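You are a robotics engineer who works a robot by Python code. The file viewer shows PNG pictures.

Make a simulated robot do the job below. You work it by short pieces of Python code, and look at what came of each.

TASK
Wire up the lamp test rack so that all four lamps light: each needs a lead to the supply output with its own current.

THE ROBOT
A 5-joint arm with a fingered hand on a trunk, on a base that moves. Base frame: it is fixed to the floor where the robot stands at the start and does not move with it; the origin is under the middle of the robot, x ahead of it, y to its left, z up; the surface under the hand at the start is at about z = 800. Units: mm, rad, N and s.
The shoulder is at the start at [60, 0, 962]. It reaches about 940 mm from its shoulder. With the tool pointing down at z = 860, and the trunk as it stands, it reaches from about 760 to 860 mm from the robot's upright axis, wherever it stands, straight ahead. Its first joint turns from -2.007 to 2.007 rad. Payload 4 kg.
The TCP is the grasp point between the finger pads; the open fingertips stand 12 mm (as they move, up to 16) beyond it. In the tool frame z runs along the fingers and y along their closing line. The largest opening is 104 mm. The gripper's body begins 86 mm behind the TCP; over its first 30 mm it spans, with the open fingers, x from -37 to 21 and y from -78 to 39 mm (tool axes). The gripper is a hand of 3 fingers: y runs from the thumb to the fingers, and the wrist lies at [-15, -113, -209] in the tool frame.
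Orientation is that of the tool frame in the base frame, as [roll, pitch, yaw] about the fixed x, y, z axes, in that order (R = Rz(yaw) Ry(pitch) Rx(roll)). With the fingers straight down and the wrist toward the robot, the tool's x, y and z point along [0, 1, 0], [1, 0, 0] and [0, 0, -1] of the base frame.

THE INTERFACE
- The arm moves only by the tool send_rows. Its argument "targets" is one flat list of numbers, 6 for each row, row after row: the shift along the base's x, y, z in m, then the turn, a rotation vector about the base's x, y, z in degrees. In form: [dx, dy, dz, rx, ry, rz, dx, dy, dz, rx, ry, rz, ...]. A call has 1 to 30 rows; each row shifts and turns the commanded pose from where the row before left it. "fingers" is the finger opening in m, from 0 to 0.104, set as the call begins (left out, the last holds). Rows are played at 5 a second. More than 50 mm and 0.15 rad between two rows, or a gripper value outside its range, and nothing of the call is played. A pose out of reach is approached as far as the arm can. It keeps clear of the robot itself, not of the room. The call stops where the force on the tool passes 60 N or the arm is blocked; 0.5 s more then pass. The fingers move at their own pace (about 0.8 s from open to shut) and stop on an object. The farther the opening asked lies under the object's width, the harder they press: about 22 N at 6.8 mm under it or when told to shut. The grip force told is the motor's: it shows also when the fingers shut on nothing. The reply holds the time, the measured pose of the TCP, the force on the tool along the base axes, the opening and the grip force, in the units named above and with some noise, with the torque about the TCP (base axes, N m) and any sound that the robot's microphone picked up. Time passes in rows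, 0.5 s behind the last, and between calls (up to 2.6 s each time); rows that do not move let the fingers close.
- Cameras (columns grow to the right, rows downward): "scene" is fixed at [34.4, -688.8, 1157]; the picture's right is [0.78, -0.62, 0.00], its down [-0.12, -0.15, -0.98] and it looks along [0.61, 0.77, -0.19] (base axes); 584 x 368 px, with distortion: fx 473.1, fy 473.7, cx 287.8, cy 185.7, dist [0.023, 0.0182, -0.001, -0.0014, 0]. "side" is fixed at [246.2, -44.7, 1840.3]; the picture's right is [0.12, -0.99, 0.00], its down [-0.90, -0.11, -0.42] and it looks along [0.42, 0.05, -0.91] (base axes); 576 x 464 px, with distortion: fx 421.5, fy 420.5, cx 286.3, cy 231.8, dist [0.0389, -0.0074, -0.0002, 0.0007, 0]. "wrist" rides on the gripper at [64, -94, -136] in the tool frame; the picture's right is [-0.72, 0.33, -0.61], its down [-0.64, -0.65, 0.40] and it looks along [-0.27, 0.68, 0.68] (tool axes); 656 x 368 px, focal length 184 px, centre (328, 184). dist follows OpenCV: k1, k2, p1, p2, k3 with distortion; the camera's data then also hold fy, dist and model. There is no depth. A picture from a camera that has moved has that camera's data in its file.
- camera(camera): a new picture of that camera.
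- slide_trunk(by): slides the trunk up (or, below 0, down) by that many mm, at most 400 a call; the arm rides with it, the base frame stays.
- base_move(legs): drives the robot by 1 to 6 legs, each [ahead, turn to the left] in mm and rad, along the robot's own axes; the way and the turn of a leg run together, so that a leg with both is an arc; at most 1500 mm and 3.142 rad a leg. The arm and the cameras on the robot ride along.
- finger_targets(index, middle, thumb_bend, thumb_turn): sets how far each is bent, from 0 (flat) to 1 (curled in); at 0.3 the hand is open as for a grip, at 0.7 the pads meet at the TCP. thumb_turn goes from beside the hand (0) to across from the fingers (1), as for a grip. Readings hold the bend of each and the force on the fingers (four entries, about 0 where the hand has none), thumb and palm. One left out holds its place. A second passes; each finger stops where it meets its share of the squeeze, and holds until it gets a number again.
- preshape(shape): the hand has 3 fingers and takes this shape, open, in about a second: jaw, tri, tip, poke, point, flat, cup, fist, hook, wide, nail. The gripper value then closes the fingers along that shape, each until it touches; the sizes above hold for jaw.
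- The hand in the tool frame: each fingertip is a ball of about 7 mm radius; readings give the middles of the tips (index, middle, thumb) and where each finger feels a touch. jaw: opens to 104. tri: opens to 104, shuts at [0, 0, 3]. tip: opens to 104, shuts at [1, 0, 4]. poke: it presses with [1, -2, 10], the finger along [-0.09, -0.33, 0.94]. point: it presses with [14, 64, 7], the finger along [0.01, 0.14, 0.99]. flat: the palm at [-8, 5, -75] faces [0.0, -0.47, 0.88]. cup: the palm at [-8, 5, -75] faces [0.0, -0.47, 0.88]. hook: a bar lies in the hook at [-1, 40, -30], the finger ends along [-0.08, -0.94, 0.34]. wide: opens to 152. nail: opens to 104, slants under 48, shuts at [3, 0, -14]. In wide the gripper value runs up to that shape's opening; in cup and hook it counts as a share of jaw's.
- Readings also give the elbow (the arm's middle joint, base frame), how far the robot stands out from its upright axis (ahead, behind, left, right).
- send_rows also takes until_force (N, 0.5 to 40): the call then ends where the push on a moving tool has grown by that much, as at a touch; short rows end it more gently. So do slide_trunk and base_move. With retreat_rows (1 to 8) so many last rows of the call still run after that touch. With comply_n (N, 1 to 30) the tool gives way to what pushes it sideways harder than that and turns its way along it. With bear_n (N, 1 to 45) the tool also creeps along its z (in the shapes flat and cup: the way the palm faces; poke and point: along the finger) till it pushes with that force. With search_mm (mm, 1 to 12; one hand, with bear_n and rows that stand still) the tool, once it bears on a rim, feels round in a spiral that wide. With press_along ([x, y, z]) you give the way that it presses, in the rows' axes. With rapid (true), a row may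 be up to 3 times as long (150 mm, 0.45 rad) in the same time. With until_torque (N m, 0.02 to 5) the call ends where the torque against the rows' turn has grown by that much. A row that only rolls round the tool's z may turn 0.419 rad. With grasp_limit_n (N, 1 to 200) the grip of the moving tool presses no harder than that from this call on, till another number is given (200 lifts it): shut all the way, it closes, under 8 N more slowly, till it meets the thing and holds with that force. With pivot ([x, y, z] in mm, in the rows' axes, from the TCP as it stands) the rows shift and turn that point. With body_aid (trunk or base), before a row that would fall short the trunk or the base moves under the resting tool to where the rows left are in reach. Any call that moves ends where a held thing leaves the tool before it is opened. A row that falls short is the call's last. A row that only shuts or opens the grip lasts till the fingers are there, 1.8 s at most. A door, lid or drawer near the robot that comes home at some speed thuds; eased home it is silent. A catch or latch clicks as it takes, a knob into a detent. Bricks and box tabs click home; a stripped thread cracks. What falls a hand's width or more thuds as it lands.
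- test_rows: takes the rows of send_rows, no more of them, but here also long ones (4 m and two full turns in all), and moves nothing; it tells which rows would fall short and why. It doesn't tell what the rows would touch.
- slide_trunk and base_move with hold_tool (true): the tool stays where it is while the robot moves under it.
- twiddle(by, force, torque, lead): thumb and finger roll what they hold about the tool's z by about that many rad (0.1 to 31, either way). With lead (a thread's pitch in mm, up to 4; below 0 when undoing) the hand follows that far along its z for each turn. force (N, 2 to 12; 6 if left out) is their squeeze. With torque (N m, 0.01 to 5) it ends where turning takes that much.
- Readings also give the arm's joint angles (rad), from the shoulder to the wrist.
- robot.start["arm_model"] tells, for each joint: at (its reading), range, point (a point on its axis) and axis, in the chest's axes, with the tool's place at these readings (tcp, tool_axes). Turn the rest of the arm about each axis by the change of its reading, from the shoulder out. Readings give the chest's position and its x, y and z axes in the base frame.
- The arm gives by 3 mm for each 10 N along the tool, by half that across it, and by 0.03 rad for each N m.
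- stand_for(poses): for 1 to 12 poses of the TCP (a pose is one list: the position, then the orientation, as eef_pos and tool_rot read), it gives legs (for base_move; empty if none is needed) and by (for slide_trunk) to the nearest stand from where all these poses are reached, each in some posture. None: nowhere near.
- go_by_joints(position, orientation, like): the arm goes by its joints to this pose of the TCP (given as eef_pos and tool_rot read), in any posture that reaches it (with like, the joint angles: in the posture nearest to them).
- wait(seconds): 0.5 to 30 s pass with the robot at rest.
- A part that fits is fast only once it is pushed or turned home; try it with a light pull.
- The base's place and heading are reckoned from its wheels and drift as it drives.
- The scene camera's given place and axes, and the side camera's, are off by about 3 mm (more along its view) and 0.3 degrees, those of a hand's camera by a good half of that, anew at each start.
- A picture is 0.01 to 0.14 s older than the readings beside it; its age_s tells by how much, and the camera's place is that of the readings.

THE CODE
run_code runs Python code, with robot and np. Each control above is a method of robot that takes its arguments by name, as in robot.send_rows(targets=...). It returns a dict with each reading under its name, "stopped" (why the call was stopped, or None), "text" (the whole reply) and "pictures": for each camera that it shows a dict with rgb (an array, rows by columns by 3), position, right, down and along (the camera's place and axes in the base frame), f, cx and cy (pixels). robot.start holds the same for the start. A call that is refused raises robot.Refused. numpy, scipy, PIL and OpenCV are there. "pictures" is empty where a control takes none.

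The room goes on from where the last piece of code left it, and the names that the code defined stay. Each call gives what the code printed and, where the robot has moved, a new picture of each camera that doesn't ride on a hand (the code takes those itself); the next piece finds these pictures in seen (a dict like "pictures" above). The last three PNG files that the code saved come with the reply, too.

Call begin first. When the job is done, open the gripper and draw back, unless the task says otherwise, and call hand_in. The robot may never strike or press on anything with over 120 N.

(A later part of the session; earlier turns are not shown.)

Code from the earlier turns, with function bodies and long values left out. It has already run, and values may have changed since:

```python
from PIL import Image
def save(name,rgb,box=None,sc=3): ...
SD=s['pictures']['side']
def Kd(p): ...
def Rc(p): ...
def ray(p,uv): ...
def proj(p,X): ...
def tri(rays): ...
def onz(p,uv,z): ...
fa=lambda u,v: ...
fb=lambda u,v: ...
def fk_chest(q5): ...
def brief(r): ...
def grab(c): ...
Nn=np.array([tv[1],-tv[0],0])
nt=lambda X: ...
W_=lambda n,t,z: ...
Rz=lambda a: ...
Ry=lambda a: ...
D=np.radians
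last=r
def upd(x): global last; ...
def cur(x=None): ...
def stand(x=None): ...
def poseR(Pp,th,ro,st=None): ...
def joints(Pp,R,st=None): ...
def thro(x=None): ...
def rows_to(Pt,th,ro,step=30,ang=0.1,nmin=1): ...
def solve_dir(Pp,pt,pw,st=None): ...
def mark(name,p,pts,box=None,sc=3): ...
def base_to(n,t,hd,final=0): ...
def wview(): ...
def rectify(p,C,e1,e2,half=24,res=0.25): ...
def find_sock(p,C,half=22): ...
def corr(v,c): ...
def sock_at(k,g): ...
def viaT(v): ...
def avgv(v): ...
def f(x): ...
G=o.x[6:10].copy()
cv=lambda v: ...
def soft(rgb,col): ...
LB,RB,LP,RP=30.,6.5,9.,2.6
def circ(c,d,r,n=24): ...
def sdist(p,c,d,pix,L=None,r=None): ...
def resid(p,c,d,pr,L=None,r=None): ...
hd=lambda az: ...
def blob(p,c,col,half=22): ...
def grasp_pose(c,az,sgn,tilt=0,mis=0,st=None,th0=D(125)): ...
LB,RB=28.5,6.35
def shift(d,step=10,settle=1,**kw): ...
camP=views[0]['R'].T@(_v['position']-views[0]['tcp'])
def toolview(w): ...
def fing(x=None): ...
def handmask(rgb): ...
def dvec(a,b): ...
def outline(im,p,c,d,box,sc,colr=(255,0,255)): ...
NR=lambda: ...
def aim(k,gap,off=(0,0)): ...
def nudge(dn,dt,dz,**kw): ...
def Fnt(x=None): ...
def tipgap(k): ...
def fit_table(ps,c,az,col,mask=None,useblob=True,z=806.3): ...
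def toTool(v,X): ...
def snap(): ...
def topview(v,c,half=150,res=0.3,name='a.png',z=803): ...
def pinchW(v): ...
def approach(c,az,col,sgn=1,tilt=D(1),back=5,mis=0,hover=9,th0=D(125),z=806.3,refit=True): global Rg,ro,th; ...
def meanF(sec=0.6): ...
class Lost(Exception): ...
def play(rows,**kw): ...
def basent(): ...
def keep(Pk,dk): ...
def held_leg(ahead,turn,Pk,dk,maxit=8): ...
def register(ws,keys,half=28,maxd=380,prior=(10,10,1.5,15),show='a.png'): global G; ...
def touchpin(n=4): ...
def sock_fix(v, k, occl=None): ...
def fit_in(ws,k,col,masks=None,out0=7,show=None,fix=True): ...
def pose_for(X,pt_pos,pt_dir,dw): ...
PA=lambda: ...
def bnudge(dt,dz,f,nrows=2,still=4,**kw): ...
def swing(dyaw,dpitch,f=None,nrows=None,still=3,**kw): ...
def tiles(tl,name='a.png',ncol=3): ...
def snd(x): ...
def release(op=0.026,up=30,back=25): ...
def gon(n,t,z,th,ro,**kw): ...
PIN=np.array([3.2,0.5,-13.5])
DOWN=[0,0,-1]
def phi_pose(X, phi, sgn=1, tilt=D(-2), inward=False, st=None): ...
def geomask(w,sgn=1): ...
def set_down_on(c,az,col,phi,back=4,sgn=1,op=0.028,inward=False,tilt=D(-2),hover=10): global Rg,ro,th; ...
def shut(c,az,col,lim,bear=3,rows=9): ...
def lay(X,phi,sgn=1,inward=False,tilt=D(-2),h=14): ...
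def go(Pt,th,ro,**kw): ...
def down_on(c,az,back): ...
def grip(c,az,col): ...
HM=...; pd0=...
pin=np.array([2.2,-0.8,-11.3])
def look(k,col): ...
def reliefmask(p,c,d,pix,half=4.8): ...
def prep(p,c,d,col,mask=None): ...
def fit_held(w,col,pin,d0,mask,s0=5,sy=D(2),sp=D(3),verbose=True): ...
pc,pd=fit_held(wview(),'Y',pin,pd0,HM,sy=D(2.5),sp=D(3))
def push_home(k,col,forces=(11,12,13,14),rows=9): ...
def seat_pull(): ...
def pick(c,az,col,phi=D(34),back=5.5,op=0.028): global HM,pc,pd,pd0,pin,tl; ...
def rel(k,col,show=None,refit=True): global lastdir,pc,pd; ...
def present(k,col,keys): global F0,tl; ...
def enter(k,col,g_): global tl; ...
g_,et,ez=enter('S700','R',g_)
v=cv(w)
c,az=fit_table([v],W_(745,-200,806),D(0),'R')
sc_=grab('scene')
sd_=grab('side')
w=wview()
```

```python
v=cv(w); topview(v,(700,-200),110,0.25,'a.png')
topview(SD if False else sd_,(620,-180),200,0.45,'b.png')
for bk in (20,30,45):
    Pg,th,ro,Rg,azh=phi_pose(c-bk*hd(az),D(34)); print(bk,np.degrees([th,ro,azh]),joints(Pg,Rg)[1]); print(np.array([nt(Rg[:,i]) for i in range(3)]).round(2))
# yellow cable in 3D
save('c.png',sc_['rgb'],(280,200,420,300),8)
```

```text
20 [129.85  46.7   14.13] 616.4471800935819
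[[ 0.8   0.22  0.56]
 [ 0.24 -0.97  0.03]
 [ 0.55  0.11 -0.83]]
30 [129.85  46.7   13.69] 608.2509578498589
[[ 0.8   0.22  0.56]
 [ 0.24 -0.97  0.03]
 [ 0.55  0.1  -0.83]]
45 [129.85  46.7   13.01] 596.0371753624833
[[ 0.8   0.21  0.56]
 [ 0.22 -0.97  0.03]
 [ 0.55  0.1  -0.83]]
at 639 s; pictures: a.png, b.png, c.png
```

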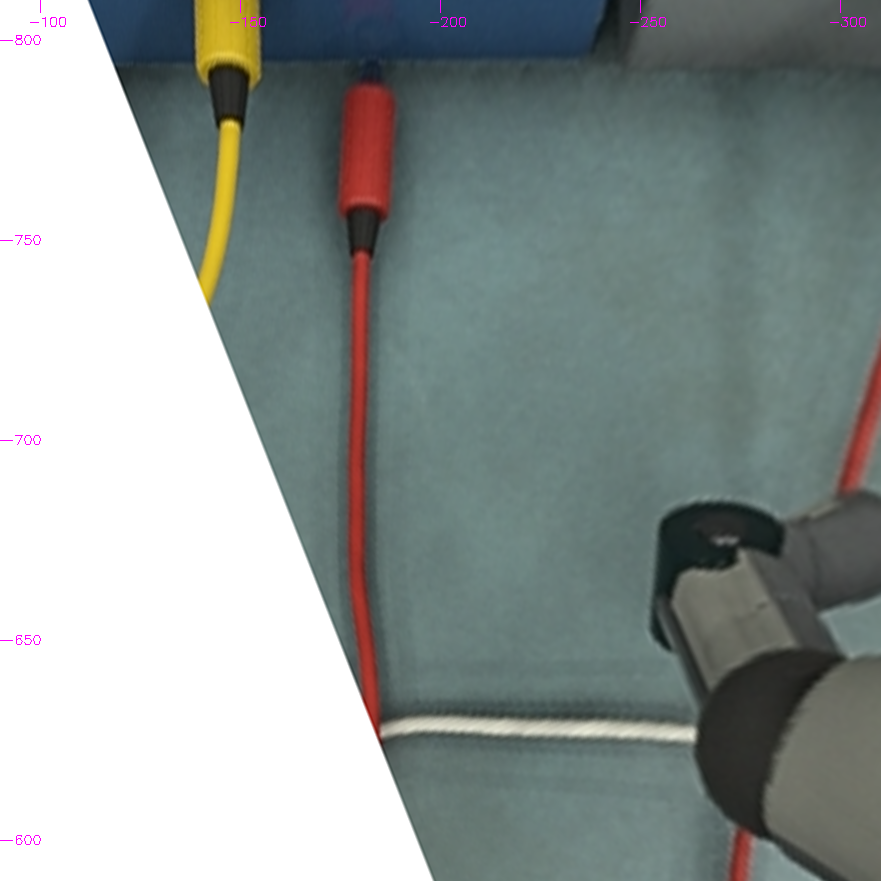

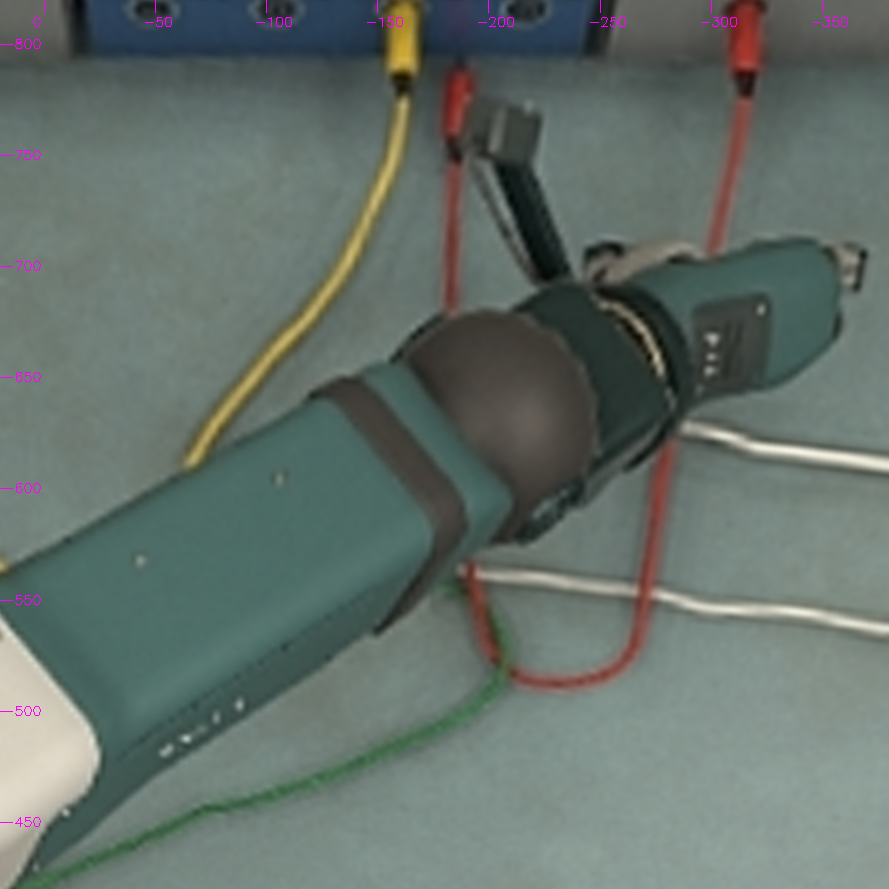

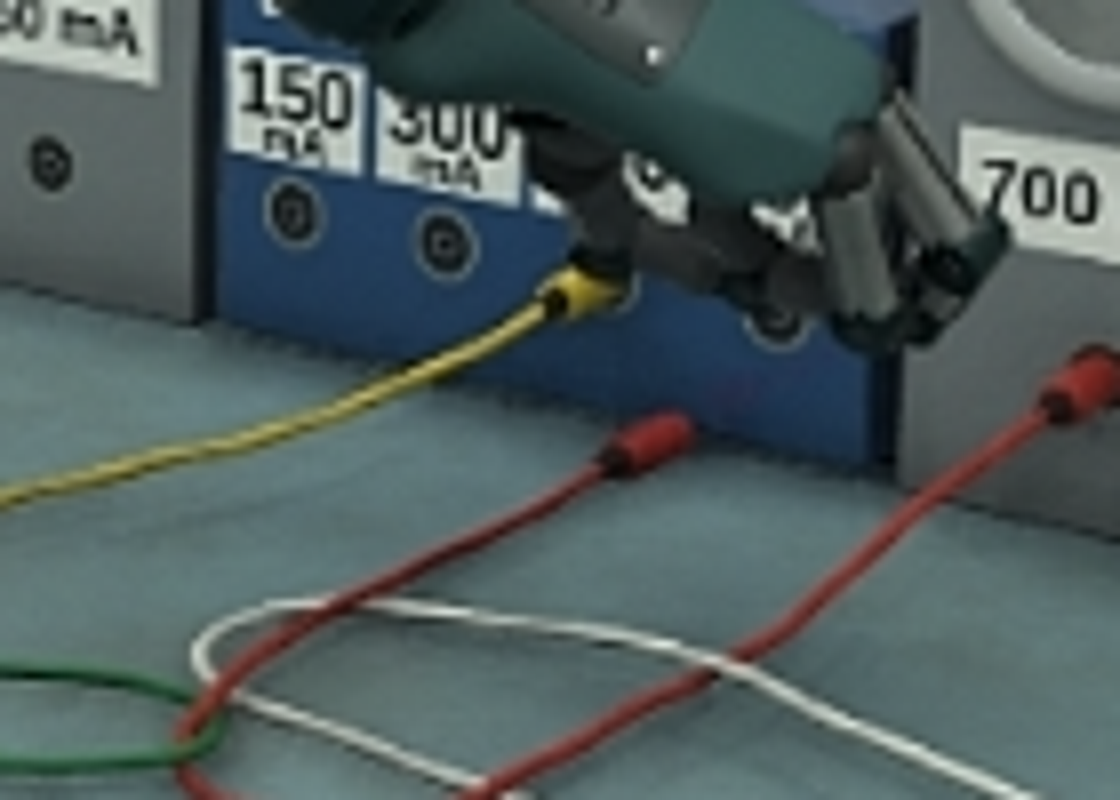

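```python
X=W_(688,-179,806.0)
Pg,th,ro,Rg,azh=phi_pose(X,D(30)); print(np.degrees(azh))
go(Pg+[0,0,55],th,ro)
play([[0]*6]*2,fingers=0.018,grasp_limit_n=200)
go(Pg+[0,0,14],th,ro,step=10,settle=2); fing()
w=wview(); v=cv(w); print(nt(pinchW(v)))
mark('a.png',v,[pinchW(v),X,c],(220,130,440,300),5)
topview(v,(700,-190),90,0.25,'b.png',z=805)
save('c.png',grab('scene')['rgb'],(260,180,420,300),7)
```

```text
14.181352488743403
go err [-0.68  0.02 -2.4 ] [-0.08 -0.09] F [-0.4, -0.6, 0.6]
go err [ 0.12  0.62 -0.1 ] [-0.19 -0.03] F [0.0, 0.3, -0.3]
open 17.0 grip 0.1 ff [0.0, 0.0, 0.0, 0.0, 0.1, 0.0] tips [[3.0, 16.5, -12.4], [-9.0, -3.7, -46.8], [1.8, -16.8, -14.4]] touch None F [0.0, 0.3, -0.3] Tq [-0.02, -0.03, -0.05]
[ 687.97 -178.43  820.13]
at 642 s; pictures: scene, side, a.png, b.png, c.png
```

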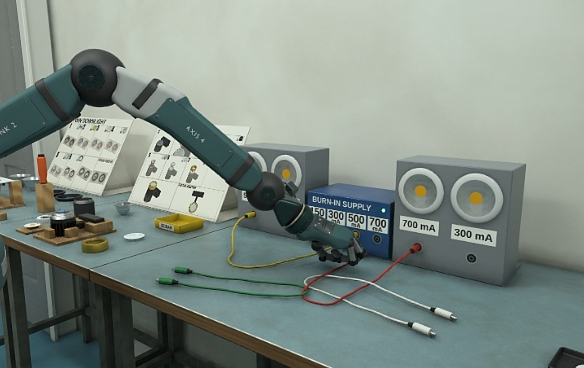

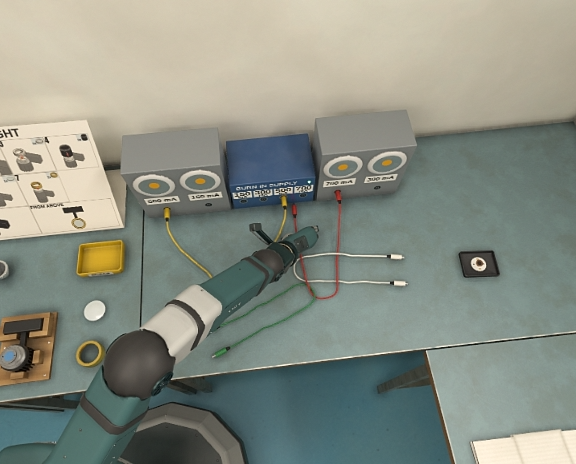

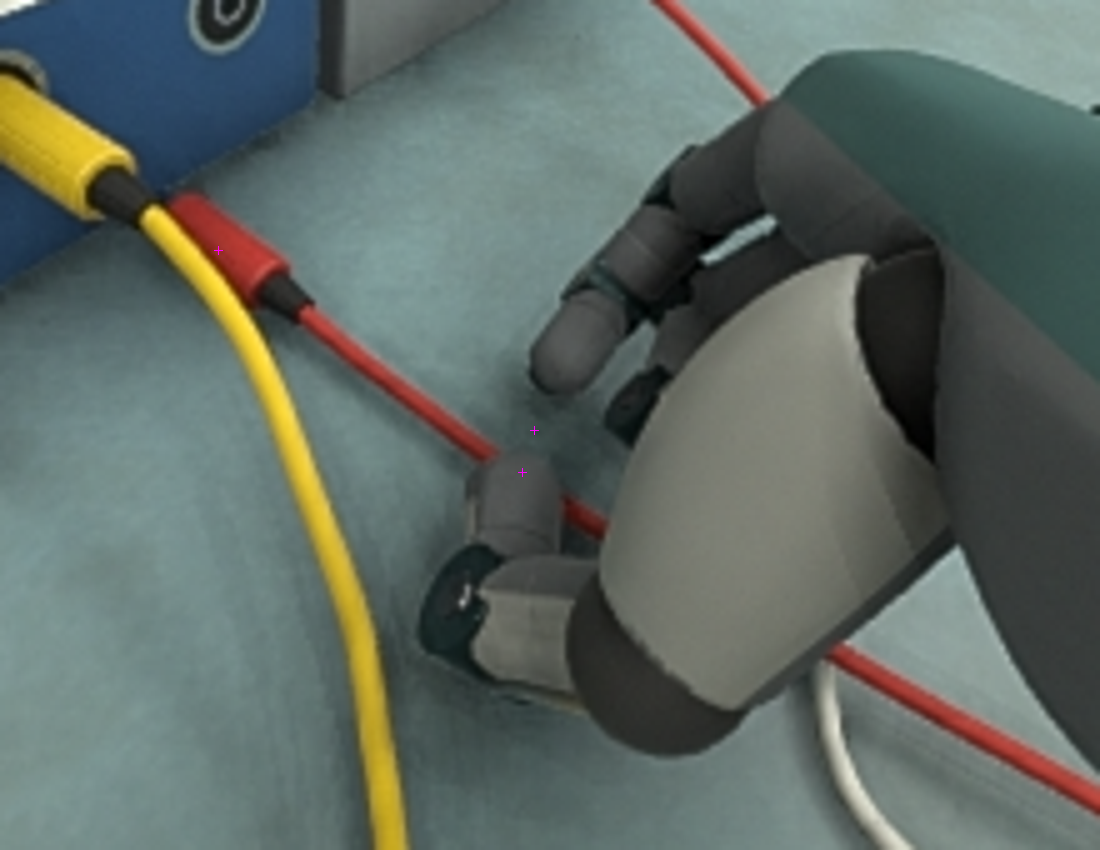

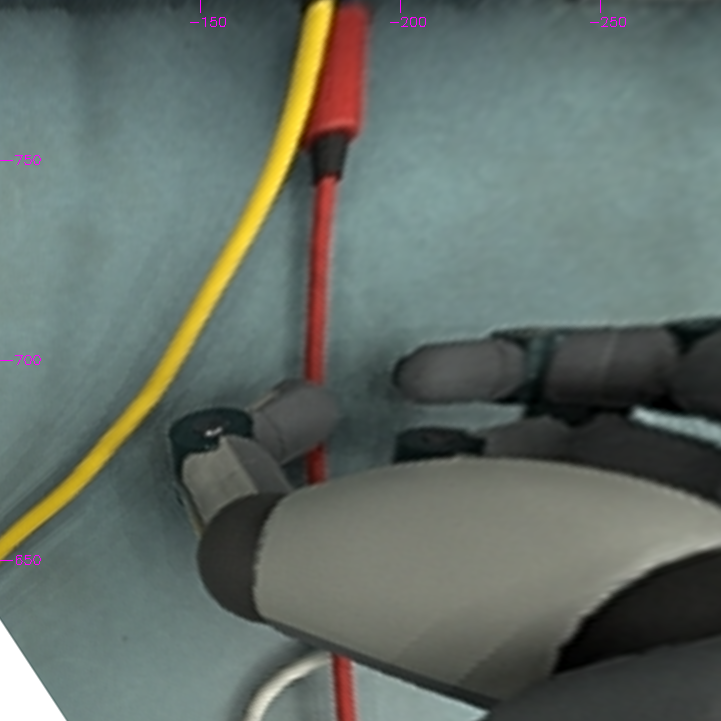

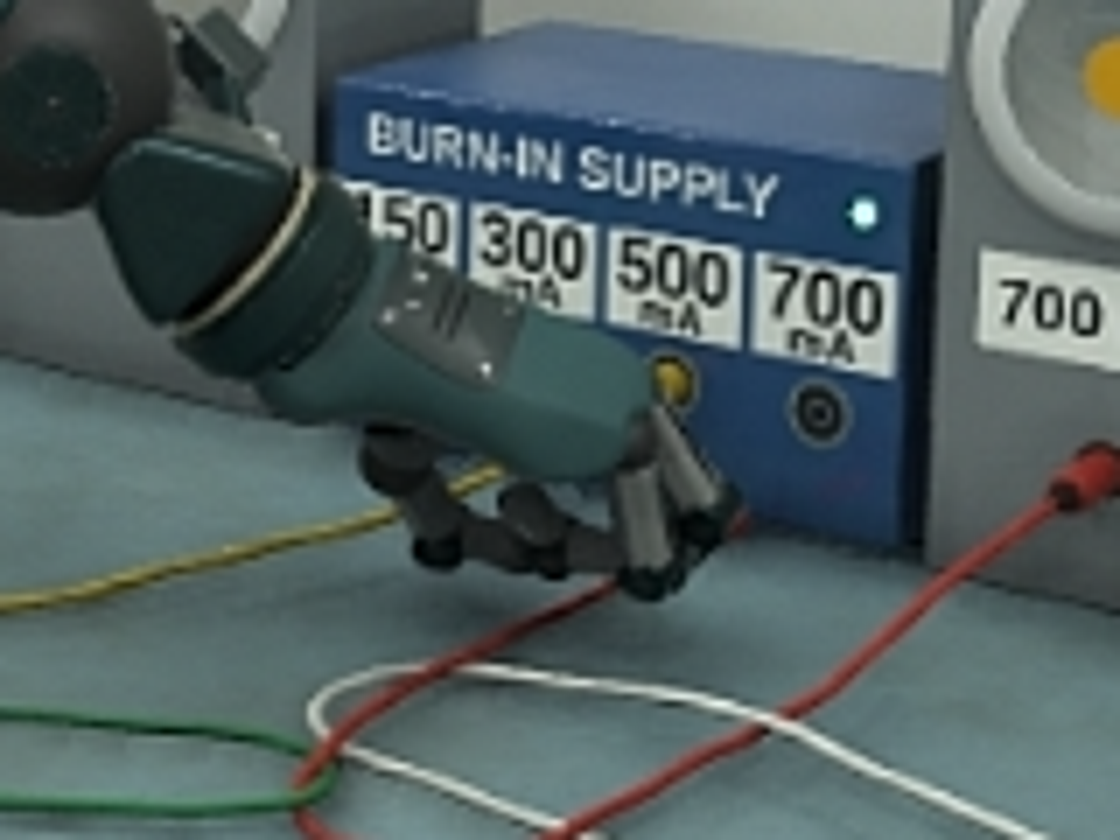

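```python
shift([0,0,-17],step=1.5,settle=0,until_force=2.5); fing(); print(nt(cur()[0]+cur()[1]@PIN))
x=play([[0]*6]*9,bear_n=3,press_along=DOWN,fingers=0.0,grasp_limit_n=6); fing()
w=wview(); v=cv(w); mark('a.png',v,[pinchW(v)],(220,130,440,300),4)
shift([0,0,4],step=2); fing()
shift(W_(-20,-10,0)-W_(0,0,0),step=4,settle=2); fing()
w=wview(); v=cv(w); mark('b.png',v,[pinchW(v)],(220,130,440,300),4)
```

```text
STOP stopped in row 12: the force on the tool changed by as much as was asked; the commanded po
open 18.1 grip 0.1 ff [0.0, 0.1, 0.0, 0.0, 1.1, 0.1] tips [[3.0, 16.5, -12.4], [-9.0, -3.7, -46.8], [3.3, -16.8, -15.1]] touch [None, None, [-1.9, -19.2, -7.7]] F [-0.3, -0.5, 1.4] Tq [-0.01, 0.0, 0.0]
[ 686.73 -178.83  808.51]
open 0.0 grip 5.9 ff [0.0, 0.1, 0.0, 0.1, 4.1, 0.0] tips [[4.9, 3.2, -14.1], [-8.2, -2.6, -59.2], [2.6, -10.8, -16.6]] touch [None, None, [-1.6, -13.6, -8.8]] F [0.3, -1.0, 3.3] Tq [0.05, 0.03, 0.02]
open 0.0 grip 3.5 ff [0.0, 0.0, 0.1, 0.1, 0.1, 0.1] tips [[4.0, 3.3, -14.4], [-7.7, -2.7, -55.5], [2.9, -10.2, -15.3]] touch None F [-0.3, 0.3, -0.5] Tq [-0.01, 0.0, 0.02]
open 0.0 grip 2.5 ff [0.0, 0.0, 0.0, 0.0, 0.0, 0.0] tips [[4.0, 3.3, -14.4], [-8.8, -1.9, -54.4], [2.9, -10.2, -15.3]] touch None F [0.7, 1.3, 0.1] Tq [-0.02, -0.04, -0.01]
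at 652 s; pictures: scene, side, a.png, b.png
```

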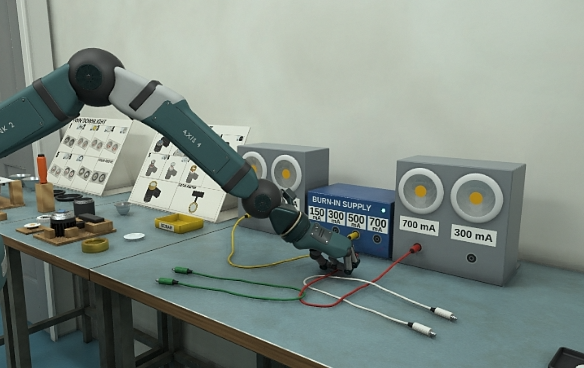

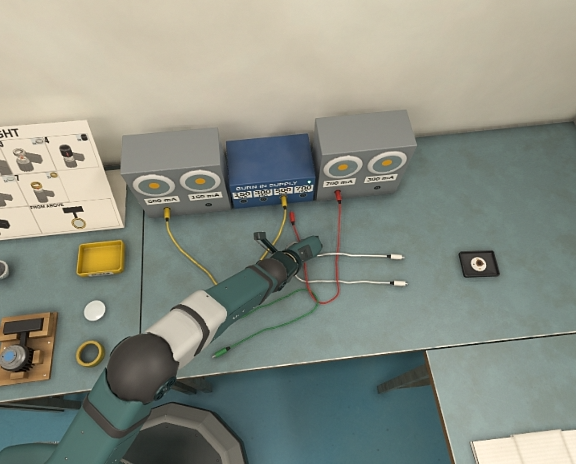

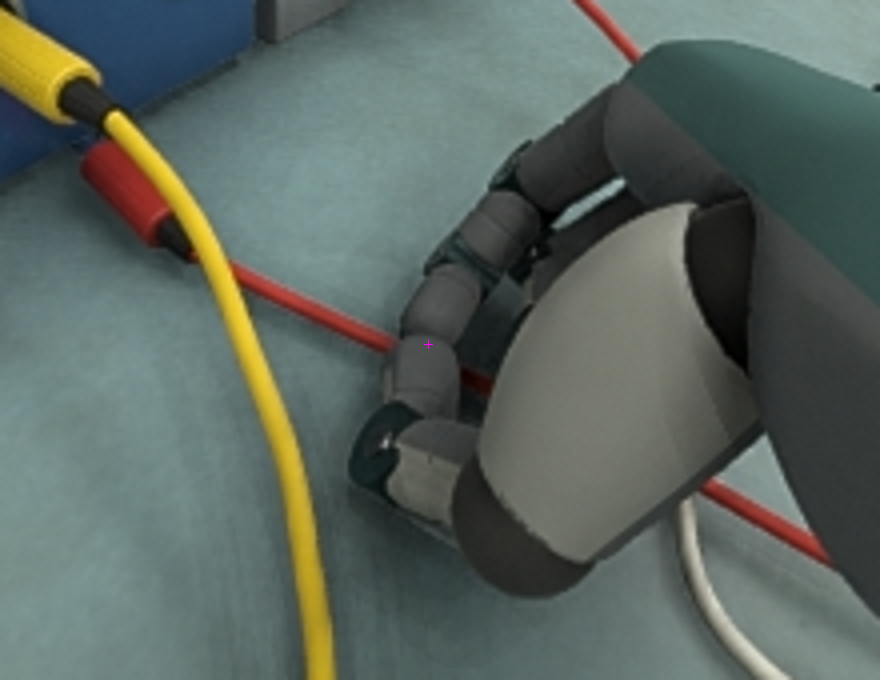

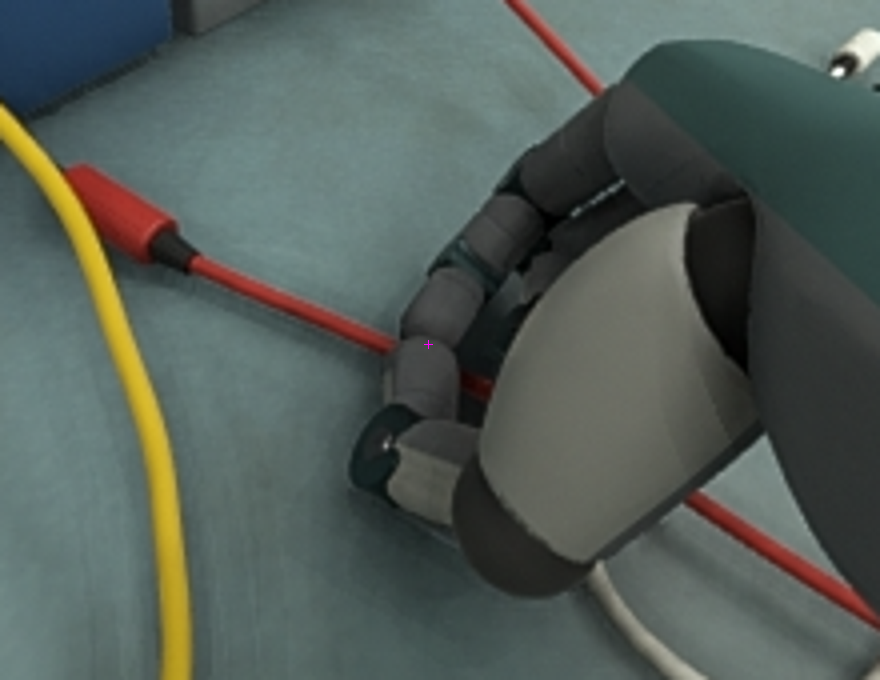

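```python
shift(W_(-12,-20,6)-W_(0,0,0),step=4,settle=1)
shift(W_(-8,-25,0)-W_(0,0,0),step=4,settle=2); fing()
w=wview(); v=cv(w); mark('a.png',v,[pinchW(v)],(220,130,440,300),4); topview(v,(690,-220),100,0.25,'b.png',z=806)
print(nt(pinchW(v)))
```

```text
open 0.0 grip 2.7 ff [0.0, 0.0, 0.0, 0.0, 0.0, 0.0] tips [[4.0, 3.3, -14.4], [-8.8, -1.9, -54.4], [2.9, -10.2, -15.3]] touch None F [-0.3, 0.0, 0.0] Tq [-0.03, 0.0, 0.02]
[ 648.09 -231.79  814.58]
at 656 s; pictures: scene, side, a.png, b.png
```

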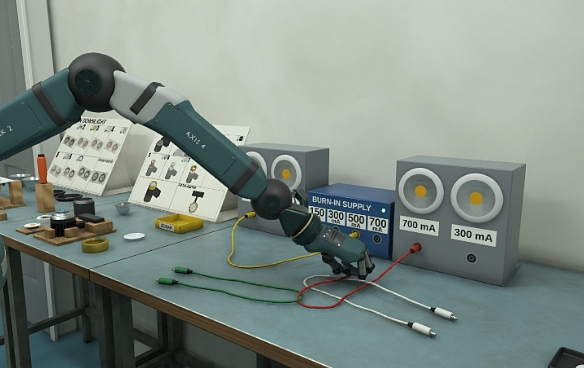

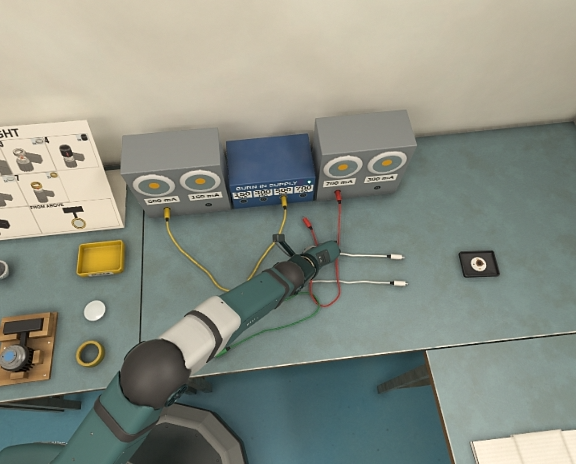

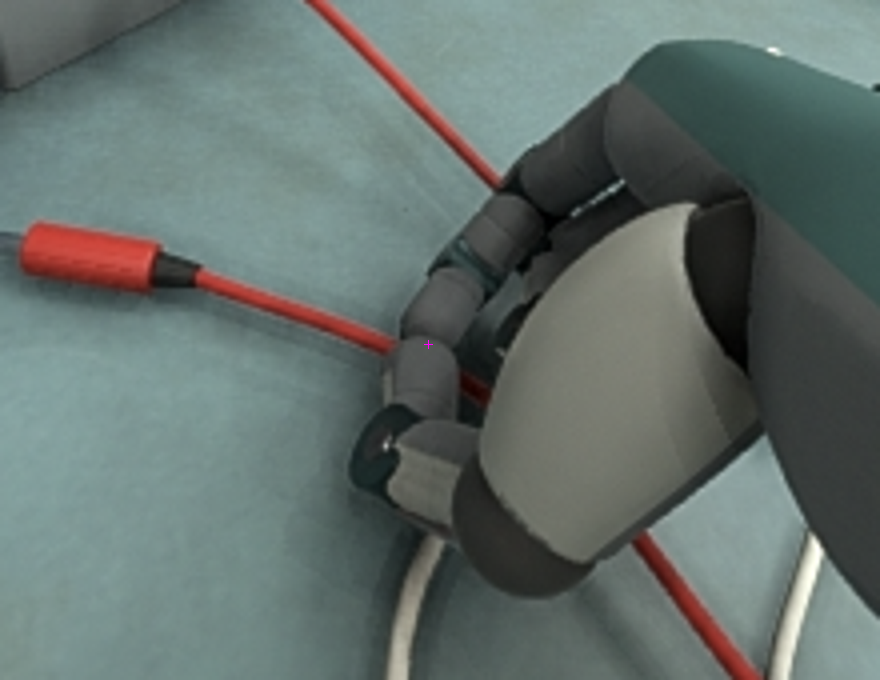

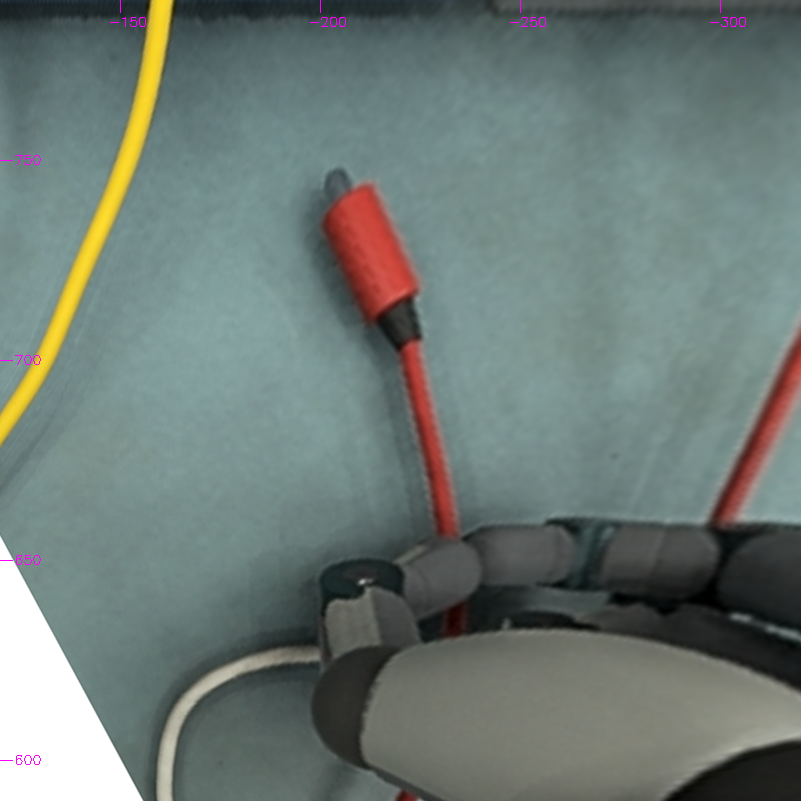

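```python
shift([0,0,-6],step=2,settle=0,until_force=2.5)
play([[0]*6]*5,fingers=0.02,grasp_limit_n=200); shift([0,0,35],step=8,settle=2)
w=wview(); v=cv(w); c,az=fit_table([v],W_(727,-213,806.3),D(20),'R',geomask(w),True)
topview(v,(690,-220),100,0.25,'a.png',z=806)
```

```text
R n,t,z [ 733.88 -227.63  806.3 ] az 39.0 rms 0.050
at 660 s; pictures: scene, side, a.png
```

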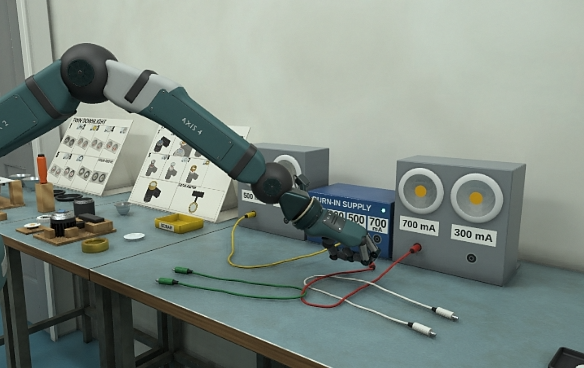

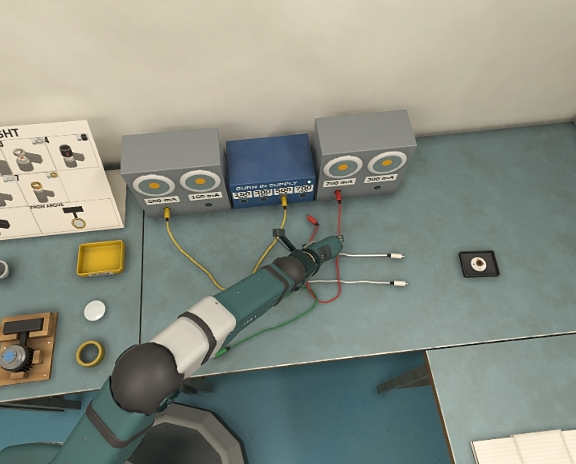

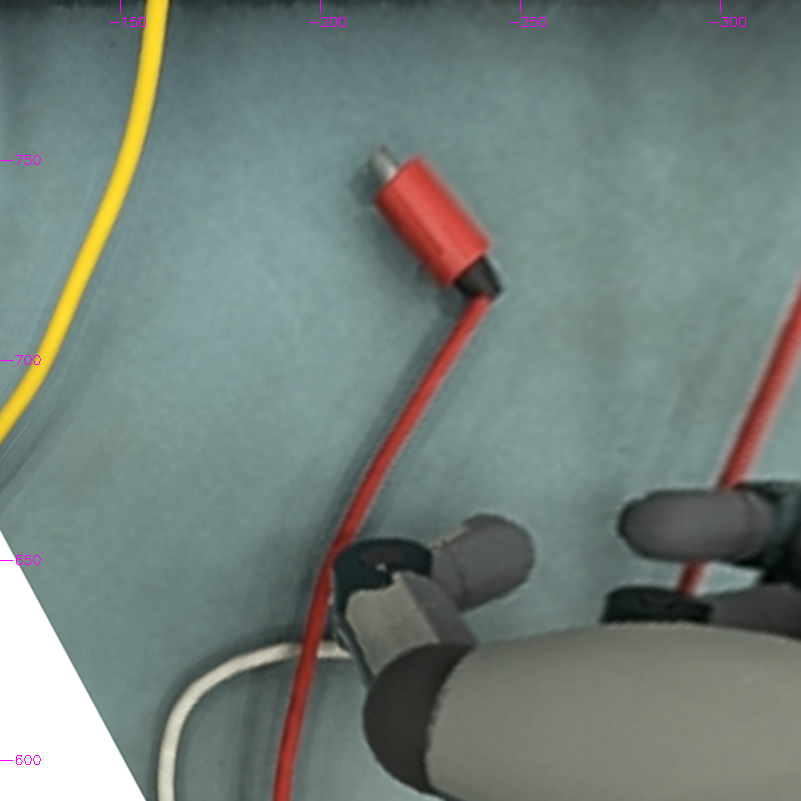

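```python
pick(c,az,'R',phi=D(33),back=3.5,op=0.027)
```

```text
hand heading 11.3 plug 39.0 (array([0.44, 1.08, 1.07, 0.13, 0.8 ]), np.float64(635.5488134143623))
go err [ 1.99  0.27 -3.93] [0.1  0.37] F [-0.9, 1.0, 0.1]
go err [-1.61  0.47  0.67] [0.04 0.37] F [0.5, 0.3, 0.4]
R n,t,z [ 732.6  -228.47  806.3 ] az 39.3 rms 0.076
centre by [  0.81  -1.59 -11.19]
STOP stopped in row 9: the force on the tool changed by as much as was asked; the commanded pos
open 27.0 grip 0.0 ff [0.0, 0.1, 0.1, 0.1, 1.2, 0.0] tips [[1.9, 21.4, -13.9], [-9.2, -3.6, -47.7], [1.8, -20.9, -14.5]] touch [None, None, [-1.9, -24.4, -6.8]] F [-0.2, -0.7, 1.6] Tq [0.02, 0.02, 0.02]
pinch z 809.6
open 7.8 grip 7.9 ff [6.6, 0.1, 0.0, 0.0, 8.3, 0.0] tips [[3.6, 7.1, -14.4], [-8.9, -3.1, -58.2], [3.0, -14.7, -15.1]] touch [[3.4, 2.4, -13.9], None, [4.7, -10.2, -11.1]] F [-0.8, 0.9, 3.0] Tq [-0.01, -0.01, 0.01]
R n,t,z [ 734.79 -226.41  806.3 ] az 17.3 rms 0.065
  in tool [ 7.9  -1.42 -9.57] phi,yaw [33.   -6.23]
open 5.4 grip 7.6 ff [9.9, 0.0, 0.0, 0.1, 12.0, 0.1] tips [[3.0, 8.2, -13.1], [-8.2, -2.5, -57.9], [4.0, -13.6, -14.9]] touch [[2.8, 4.5, -13.3], None, [3.3, -9.0, -12.3]] F [-0.7, 0.1, 4.3] Tq [0.01, 0.0, 0.02]
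R n,t,z [ 735.51 -227.27  806.3 ] az 14.5 rms 0.070
  in tool [ 8.14 -0.18 -9.39] phi,yaw [33.11 -3.36]
open 3.5 grip 22.2 ff [21.5, 0.0, 0.1, 0.0, 21.9, 0.1] tips [[3.8, 8.5, -13.3], [-8.5, -2.3, -58.4], [4.3, -14.0, -13.4]] touch [[4.3, 3.8, -10.5], None, [5.1, -8.5, -11.6]] F [0.1, 0.6, 3.9] Tq [-0.03, 0.03, 0.0]
R n,t,z [ 735.68 -227.66  806.3 ] az 14.4 rms 0.076
  in tool [ 8.19 -0.59 -8.75] phi,yaw [33.09 -3.3 ]
open 3.0 grip 9.7 ff [11.4, 0.1, 0.0, 0.0, 11.2, 0.1] tips [[6.3, 8.1, -11.2], [-8.5, -2.3, -58.4], [3.4, -13.7, -14.2]] touch [[5.5, 2.6, -10.9], None, [4.0, -9.4, -11.0]] F [-0.1, 0.0, 0.1] Tq [0.06, 0.04, 0.02]
pin by table [  2.48  -0.19 -12.47] by touch [  5.02  -1.15 -10.98]
held c [ 8.24 -1.29 -8.53] phi,yaw [34.2  -6.53] tip [27.35 -3.94  4.45] ahead of pinch 5.5 dil 0.06 rms 0.082
at 677 s; pictures: scene, side, b.png
```

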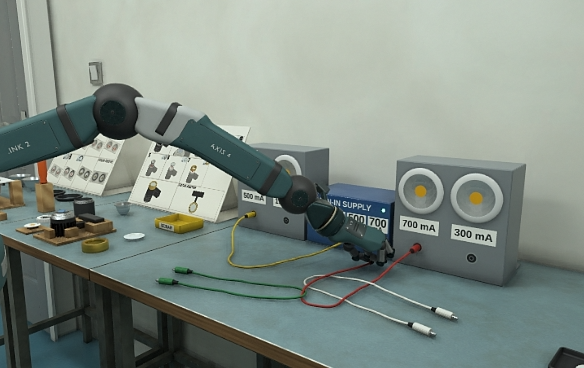

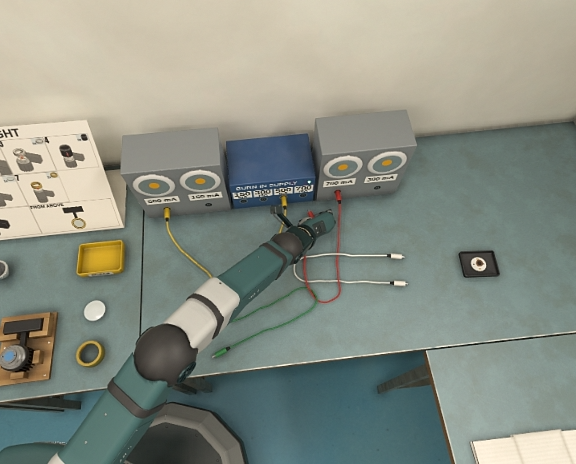

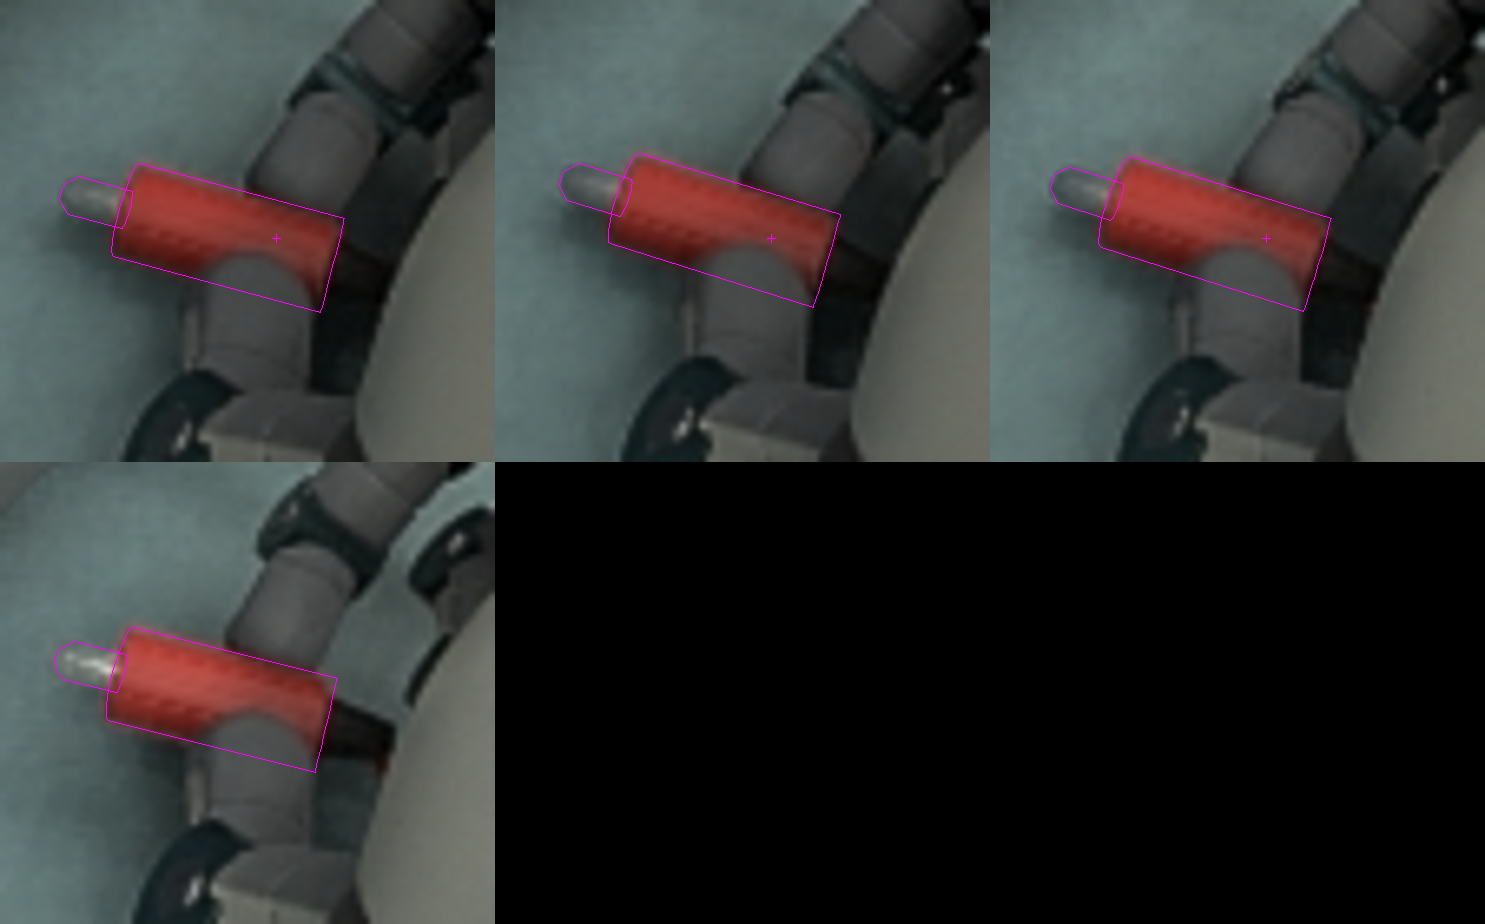

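```python
Pp,th,ro,R=aim('S700',-9); print(joints(Pp,R),np.degrees([th,ro])); print(np.array([nt(R[:,i]) for i in range(3)]).round(2))
t0_=pc+pd*(LB/2+LP)
shift([0,0,12],step=4); fing(); upd(robot.wait(seconds=1.5))
w=wview(); pc,pd=fit_held(w,'R',pin,pd0,HM,sy=D(2.5),sp=D(3)); print('tip moved',pc+pd*(LB/2+LP)-t0_); fing()
```

```text
(array([0.39, 1.4 , 0.21, 1.  , 1.25]), np.float64(699.5386841361155), np.float64(2.613707970956045)) [149.75  71.8 ]
[[ 0.82 -0.3   0.48]
 [-0.1  -0.91 -0.39]
 [ 0.56  0.27 -0.78]]
open 3.1 grip 9.9 ff [11.2, 0.0, 0.0, 0.0, 11.2, 0.0] tips [[6.3, 8.1, -11.2], [-8.5, -2.3, -58.4], [3.4, -13.4, -15.2]] touch [[5.2, 2.9, -11.6], None, [5.0, -8.6, -12.2]] F [0.4, 0.3, 0.0] Tq [0.01, -0.01, -0.03]
held c [ 8.95 -1.03 -8.33] phi,yaw [32.81 -5.15] tip [28.41 -3.12  4.22] ahead of pinch 6.2 dil -0.01 rms 0.088
tip moved [ 1.06  0.82 -0.23]
open 3.1 grip 10.0 ff [11.2, 0.0, 0.0, 0.0, 11.2, 0.1] tips [[6.3, 8.1, -11.2], [-8.5, -2.3, -58.4], [3.4, -13.4, -15.2]] touch [[6.3, 3.3, -10.2], None, [4.6, -9.0, -11.9]] F [0.4, 0.5, -0.5] Tq [-0.03, 0.01, 0.0]
at 680 s; pictures: scene, side
```

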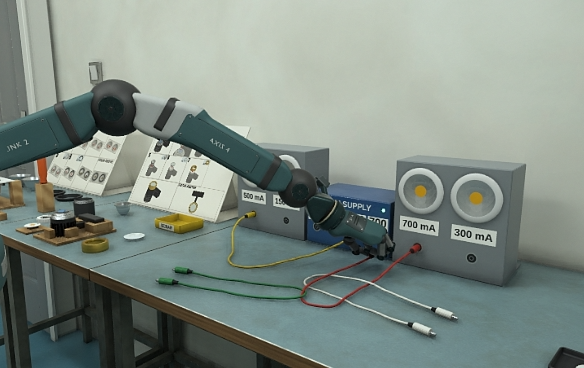

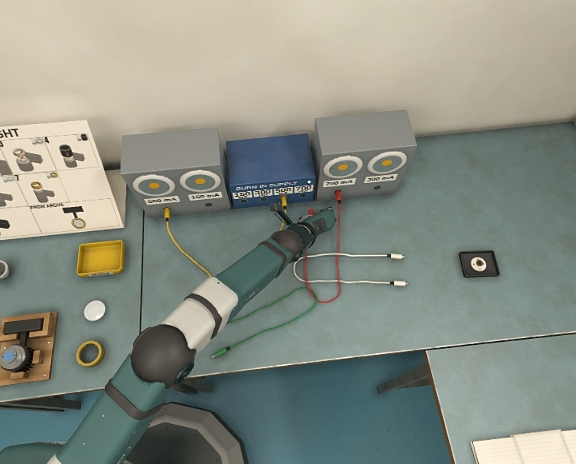

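```python
def reach_for(k,st,pc_,pd_,gap=-9,yaw=0):
    n=NR(); tip=sock_at(k,G)-n*gap; Pp=tip.copy(); dw=Rz(yaw)@n
    for i in range(4):
        th,ro=solve_dir(Pp,pd_,dw,st); R=poseR(Pp,th,ro,st); Pp=tip-R@(pc_+pd_*(LB/2+LP))
    return joints(Pp,R,st)[1],np.degrees(th),np.degrees(ro),np.degrees(np.arcsin(-R[2,1])),(sock_at(k,G)-Pp-R@camP)@n,Pp,R
S,h=stand(); print(nt(S),h)
def st_of(n,t,hdg,z=None):
    h=D(hdg+13.48); return W_(n,t,z or stand()[0][2])+60*np.array([np.cos(h),np.sin(h),0]),h
b=basent()
for (dn,dt,hh,dz) in [(0,0,b[2],0),(0,0,b[2],40),(9.5,-3,b[2],0),(19,-6,b[2],0),(0,0,-30,0),(0,0,-5,0),(5,-20,b[2],0),(5,20,b[2],0)]:
    st=st_of(b[0]+dn,b[1]+dt,hh,S[2]+dz); print(dn,dt,round(hh),dz,np.round(reach_for('S700',st,pc,pd)[:5],1),np.round(reach_for('S700',st,pc,pd,yaw=D(2))[0],1))
print(last['stands out'])
```

```text
[130.43 302.7  993.8 ] -0.08570741567173429
0 0 -18 0 [699.6 149.8  69.7  22.4  28.5] 697.6
0 0 -18 40 [698.3 149.8  69.7  22.4  28.5] 696.4
9.5 -3 -18 0 [689.9 149.7  69.4  22.2  28.5] 687.9
19 -6 -18 0 [680.3 149.5  69.1  22.   28.5] 678.2
0 0 -30 0 [697.5 150.2  70.7  23.   28.5] 695.7
0 0 -5 0 [704.9 149.4  68.8  21.7  28.5] 702.7
5 -20 -18 0 [684.3 150.2  70.7  23.1  28.5] 682.4
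5 20 -18 0 [706.7 149.1  68.2  21.4  28.5] 704.5
[826.0, 286.0, 326.0, 381.0]
at 680 s; pictures: none, as the robot has not moved
```

```python
sd_=grab('side'); xx,yy,h=last['robot x, y, heading']
pts=[]
for z in (0,):
    pts+=[[xx+286*np.cos(a),yy+286*np.sin(a),z] for a in np.arange(-1.5,1.5,0.1)]
pts+=[W_(390,t,0) for t in (185,240,290)]
mark('a.png',sd_,pts,(100,330,300,464),6)
sc_=grab('scene'); mark('b.png',sc_,[],(0,220,260,368),4.5)
```

```text
at 680 s; pictures: a.png, b.png
```

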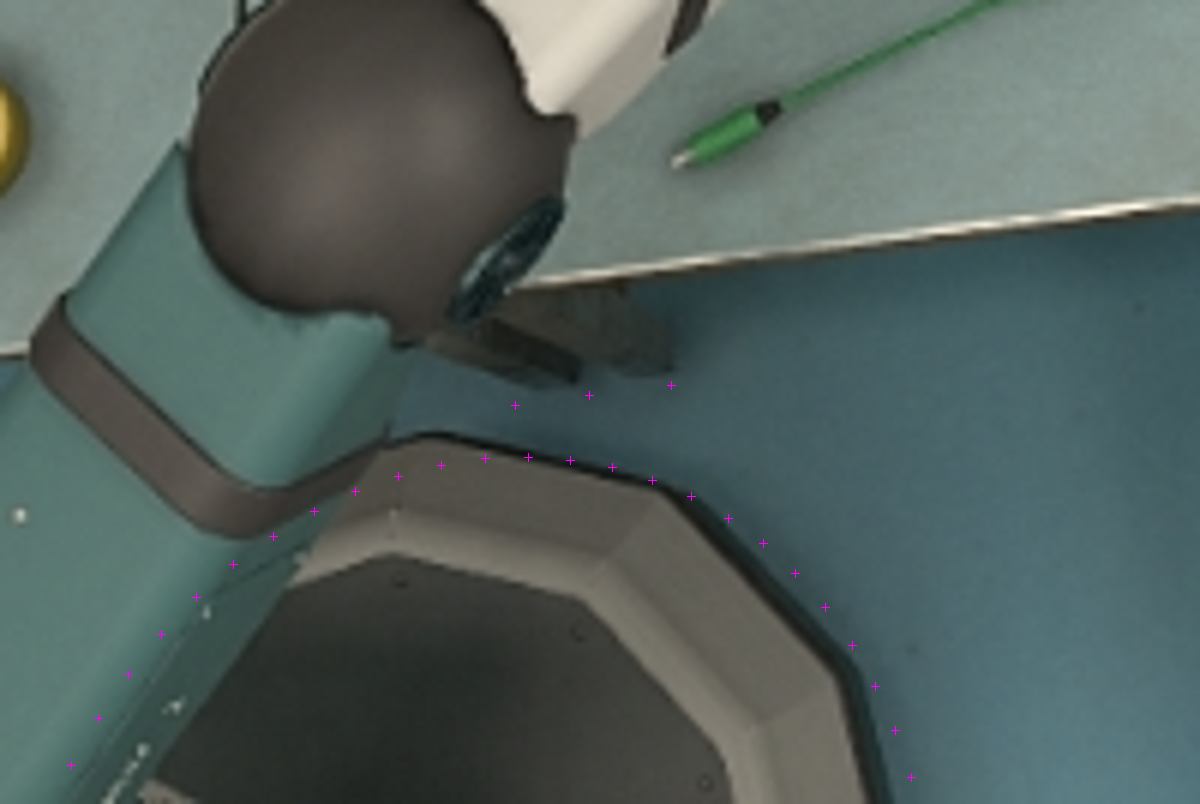

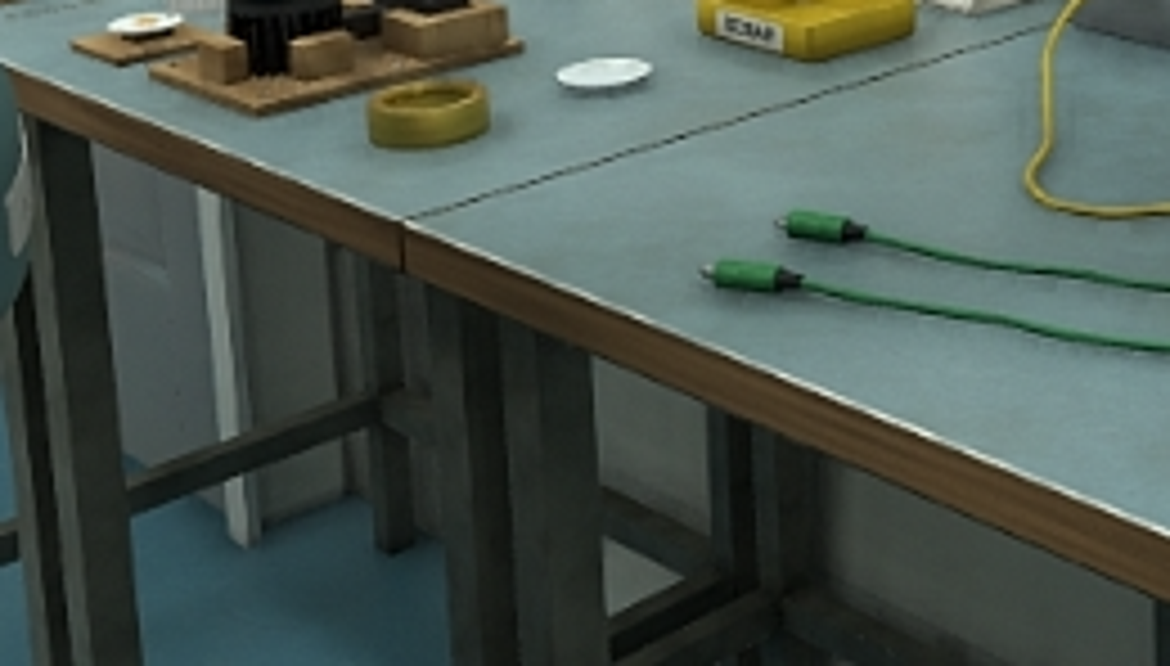

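```python
Pk=cur()[0].copy(); dk=cur()[1]@pd; t0_=pc+pd*(LB/2+LP)
held_leg(19,0,Pk,dk,maxit=2); fing()
w=wview(); pc,pd=fit_held(w,'R',pin,pd0,HM,sy=D(2.5),sp=D(3)); print('tip moved',pc+pd*(LB/2+LP)-t0_)
register([w],['S700','L300','S300'],half=28)
print(np.round(reach_for('S700',None,pc,pd)[:5],1))
```

```text
[ 90.29 318.32 -18.58] tool moved [-0.6  0.3  0.2] None chest axes: [[0.9963, -0.0859, 0.0002], [0.0859, 0.9963, 0.0
open 3.0 grip 9.3 ff [14.0, 0.0, 0.0, 0.1, 13.6, 0.0] tips [[11.0, 6.3, -12.6], [-8.5, -2.3, -58.4], [4.3, -15.0, -13.0]] touch [[13.0, 0.3, -8.1], None, [6.4, -10.7, -8.3]] F [0.0, 0.2, 0.1] Tq [-0.04, 0.0, 0.03]
held c [ 9.4  -2.14 -7.38] phi,yaw [ 36.28 -10.68] tip [27.82 -6.44  6.14] ahead of pinch 7.3 dil 0.25 rms 0.127
tip moved [-0.59 -3.33  1.92]
G [-5.78  3.52  4.25 11.82] n 3 res [-0.1  0.1  0.1 -0.1  0.  -0. ]
[684.3 151.6  76.4  26.1  28.7]
at 681 s; pictures: scene, side, a.png
```

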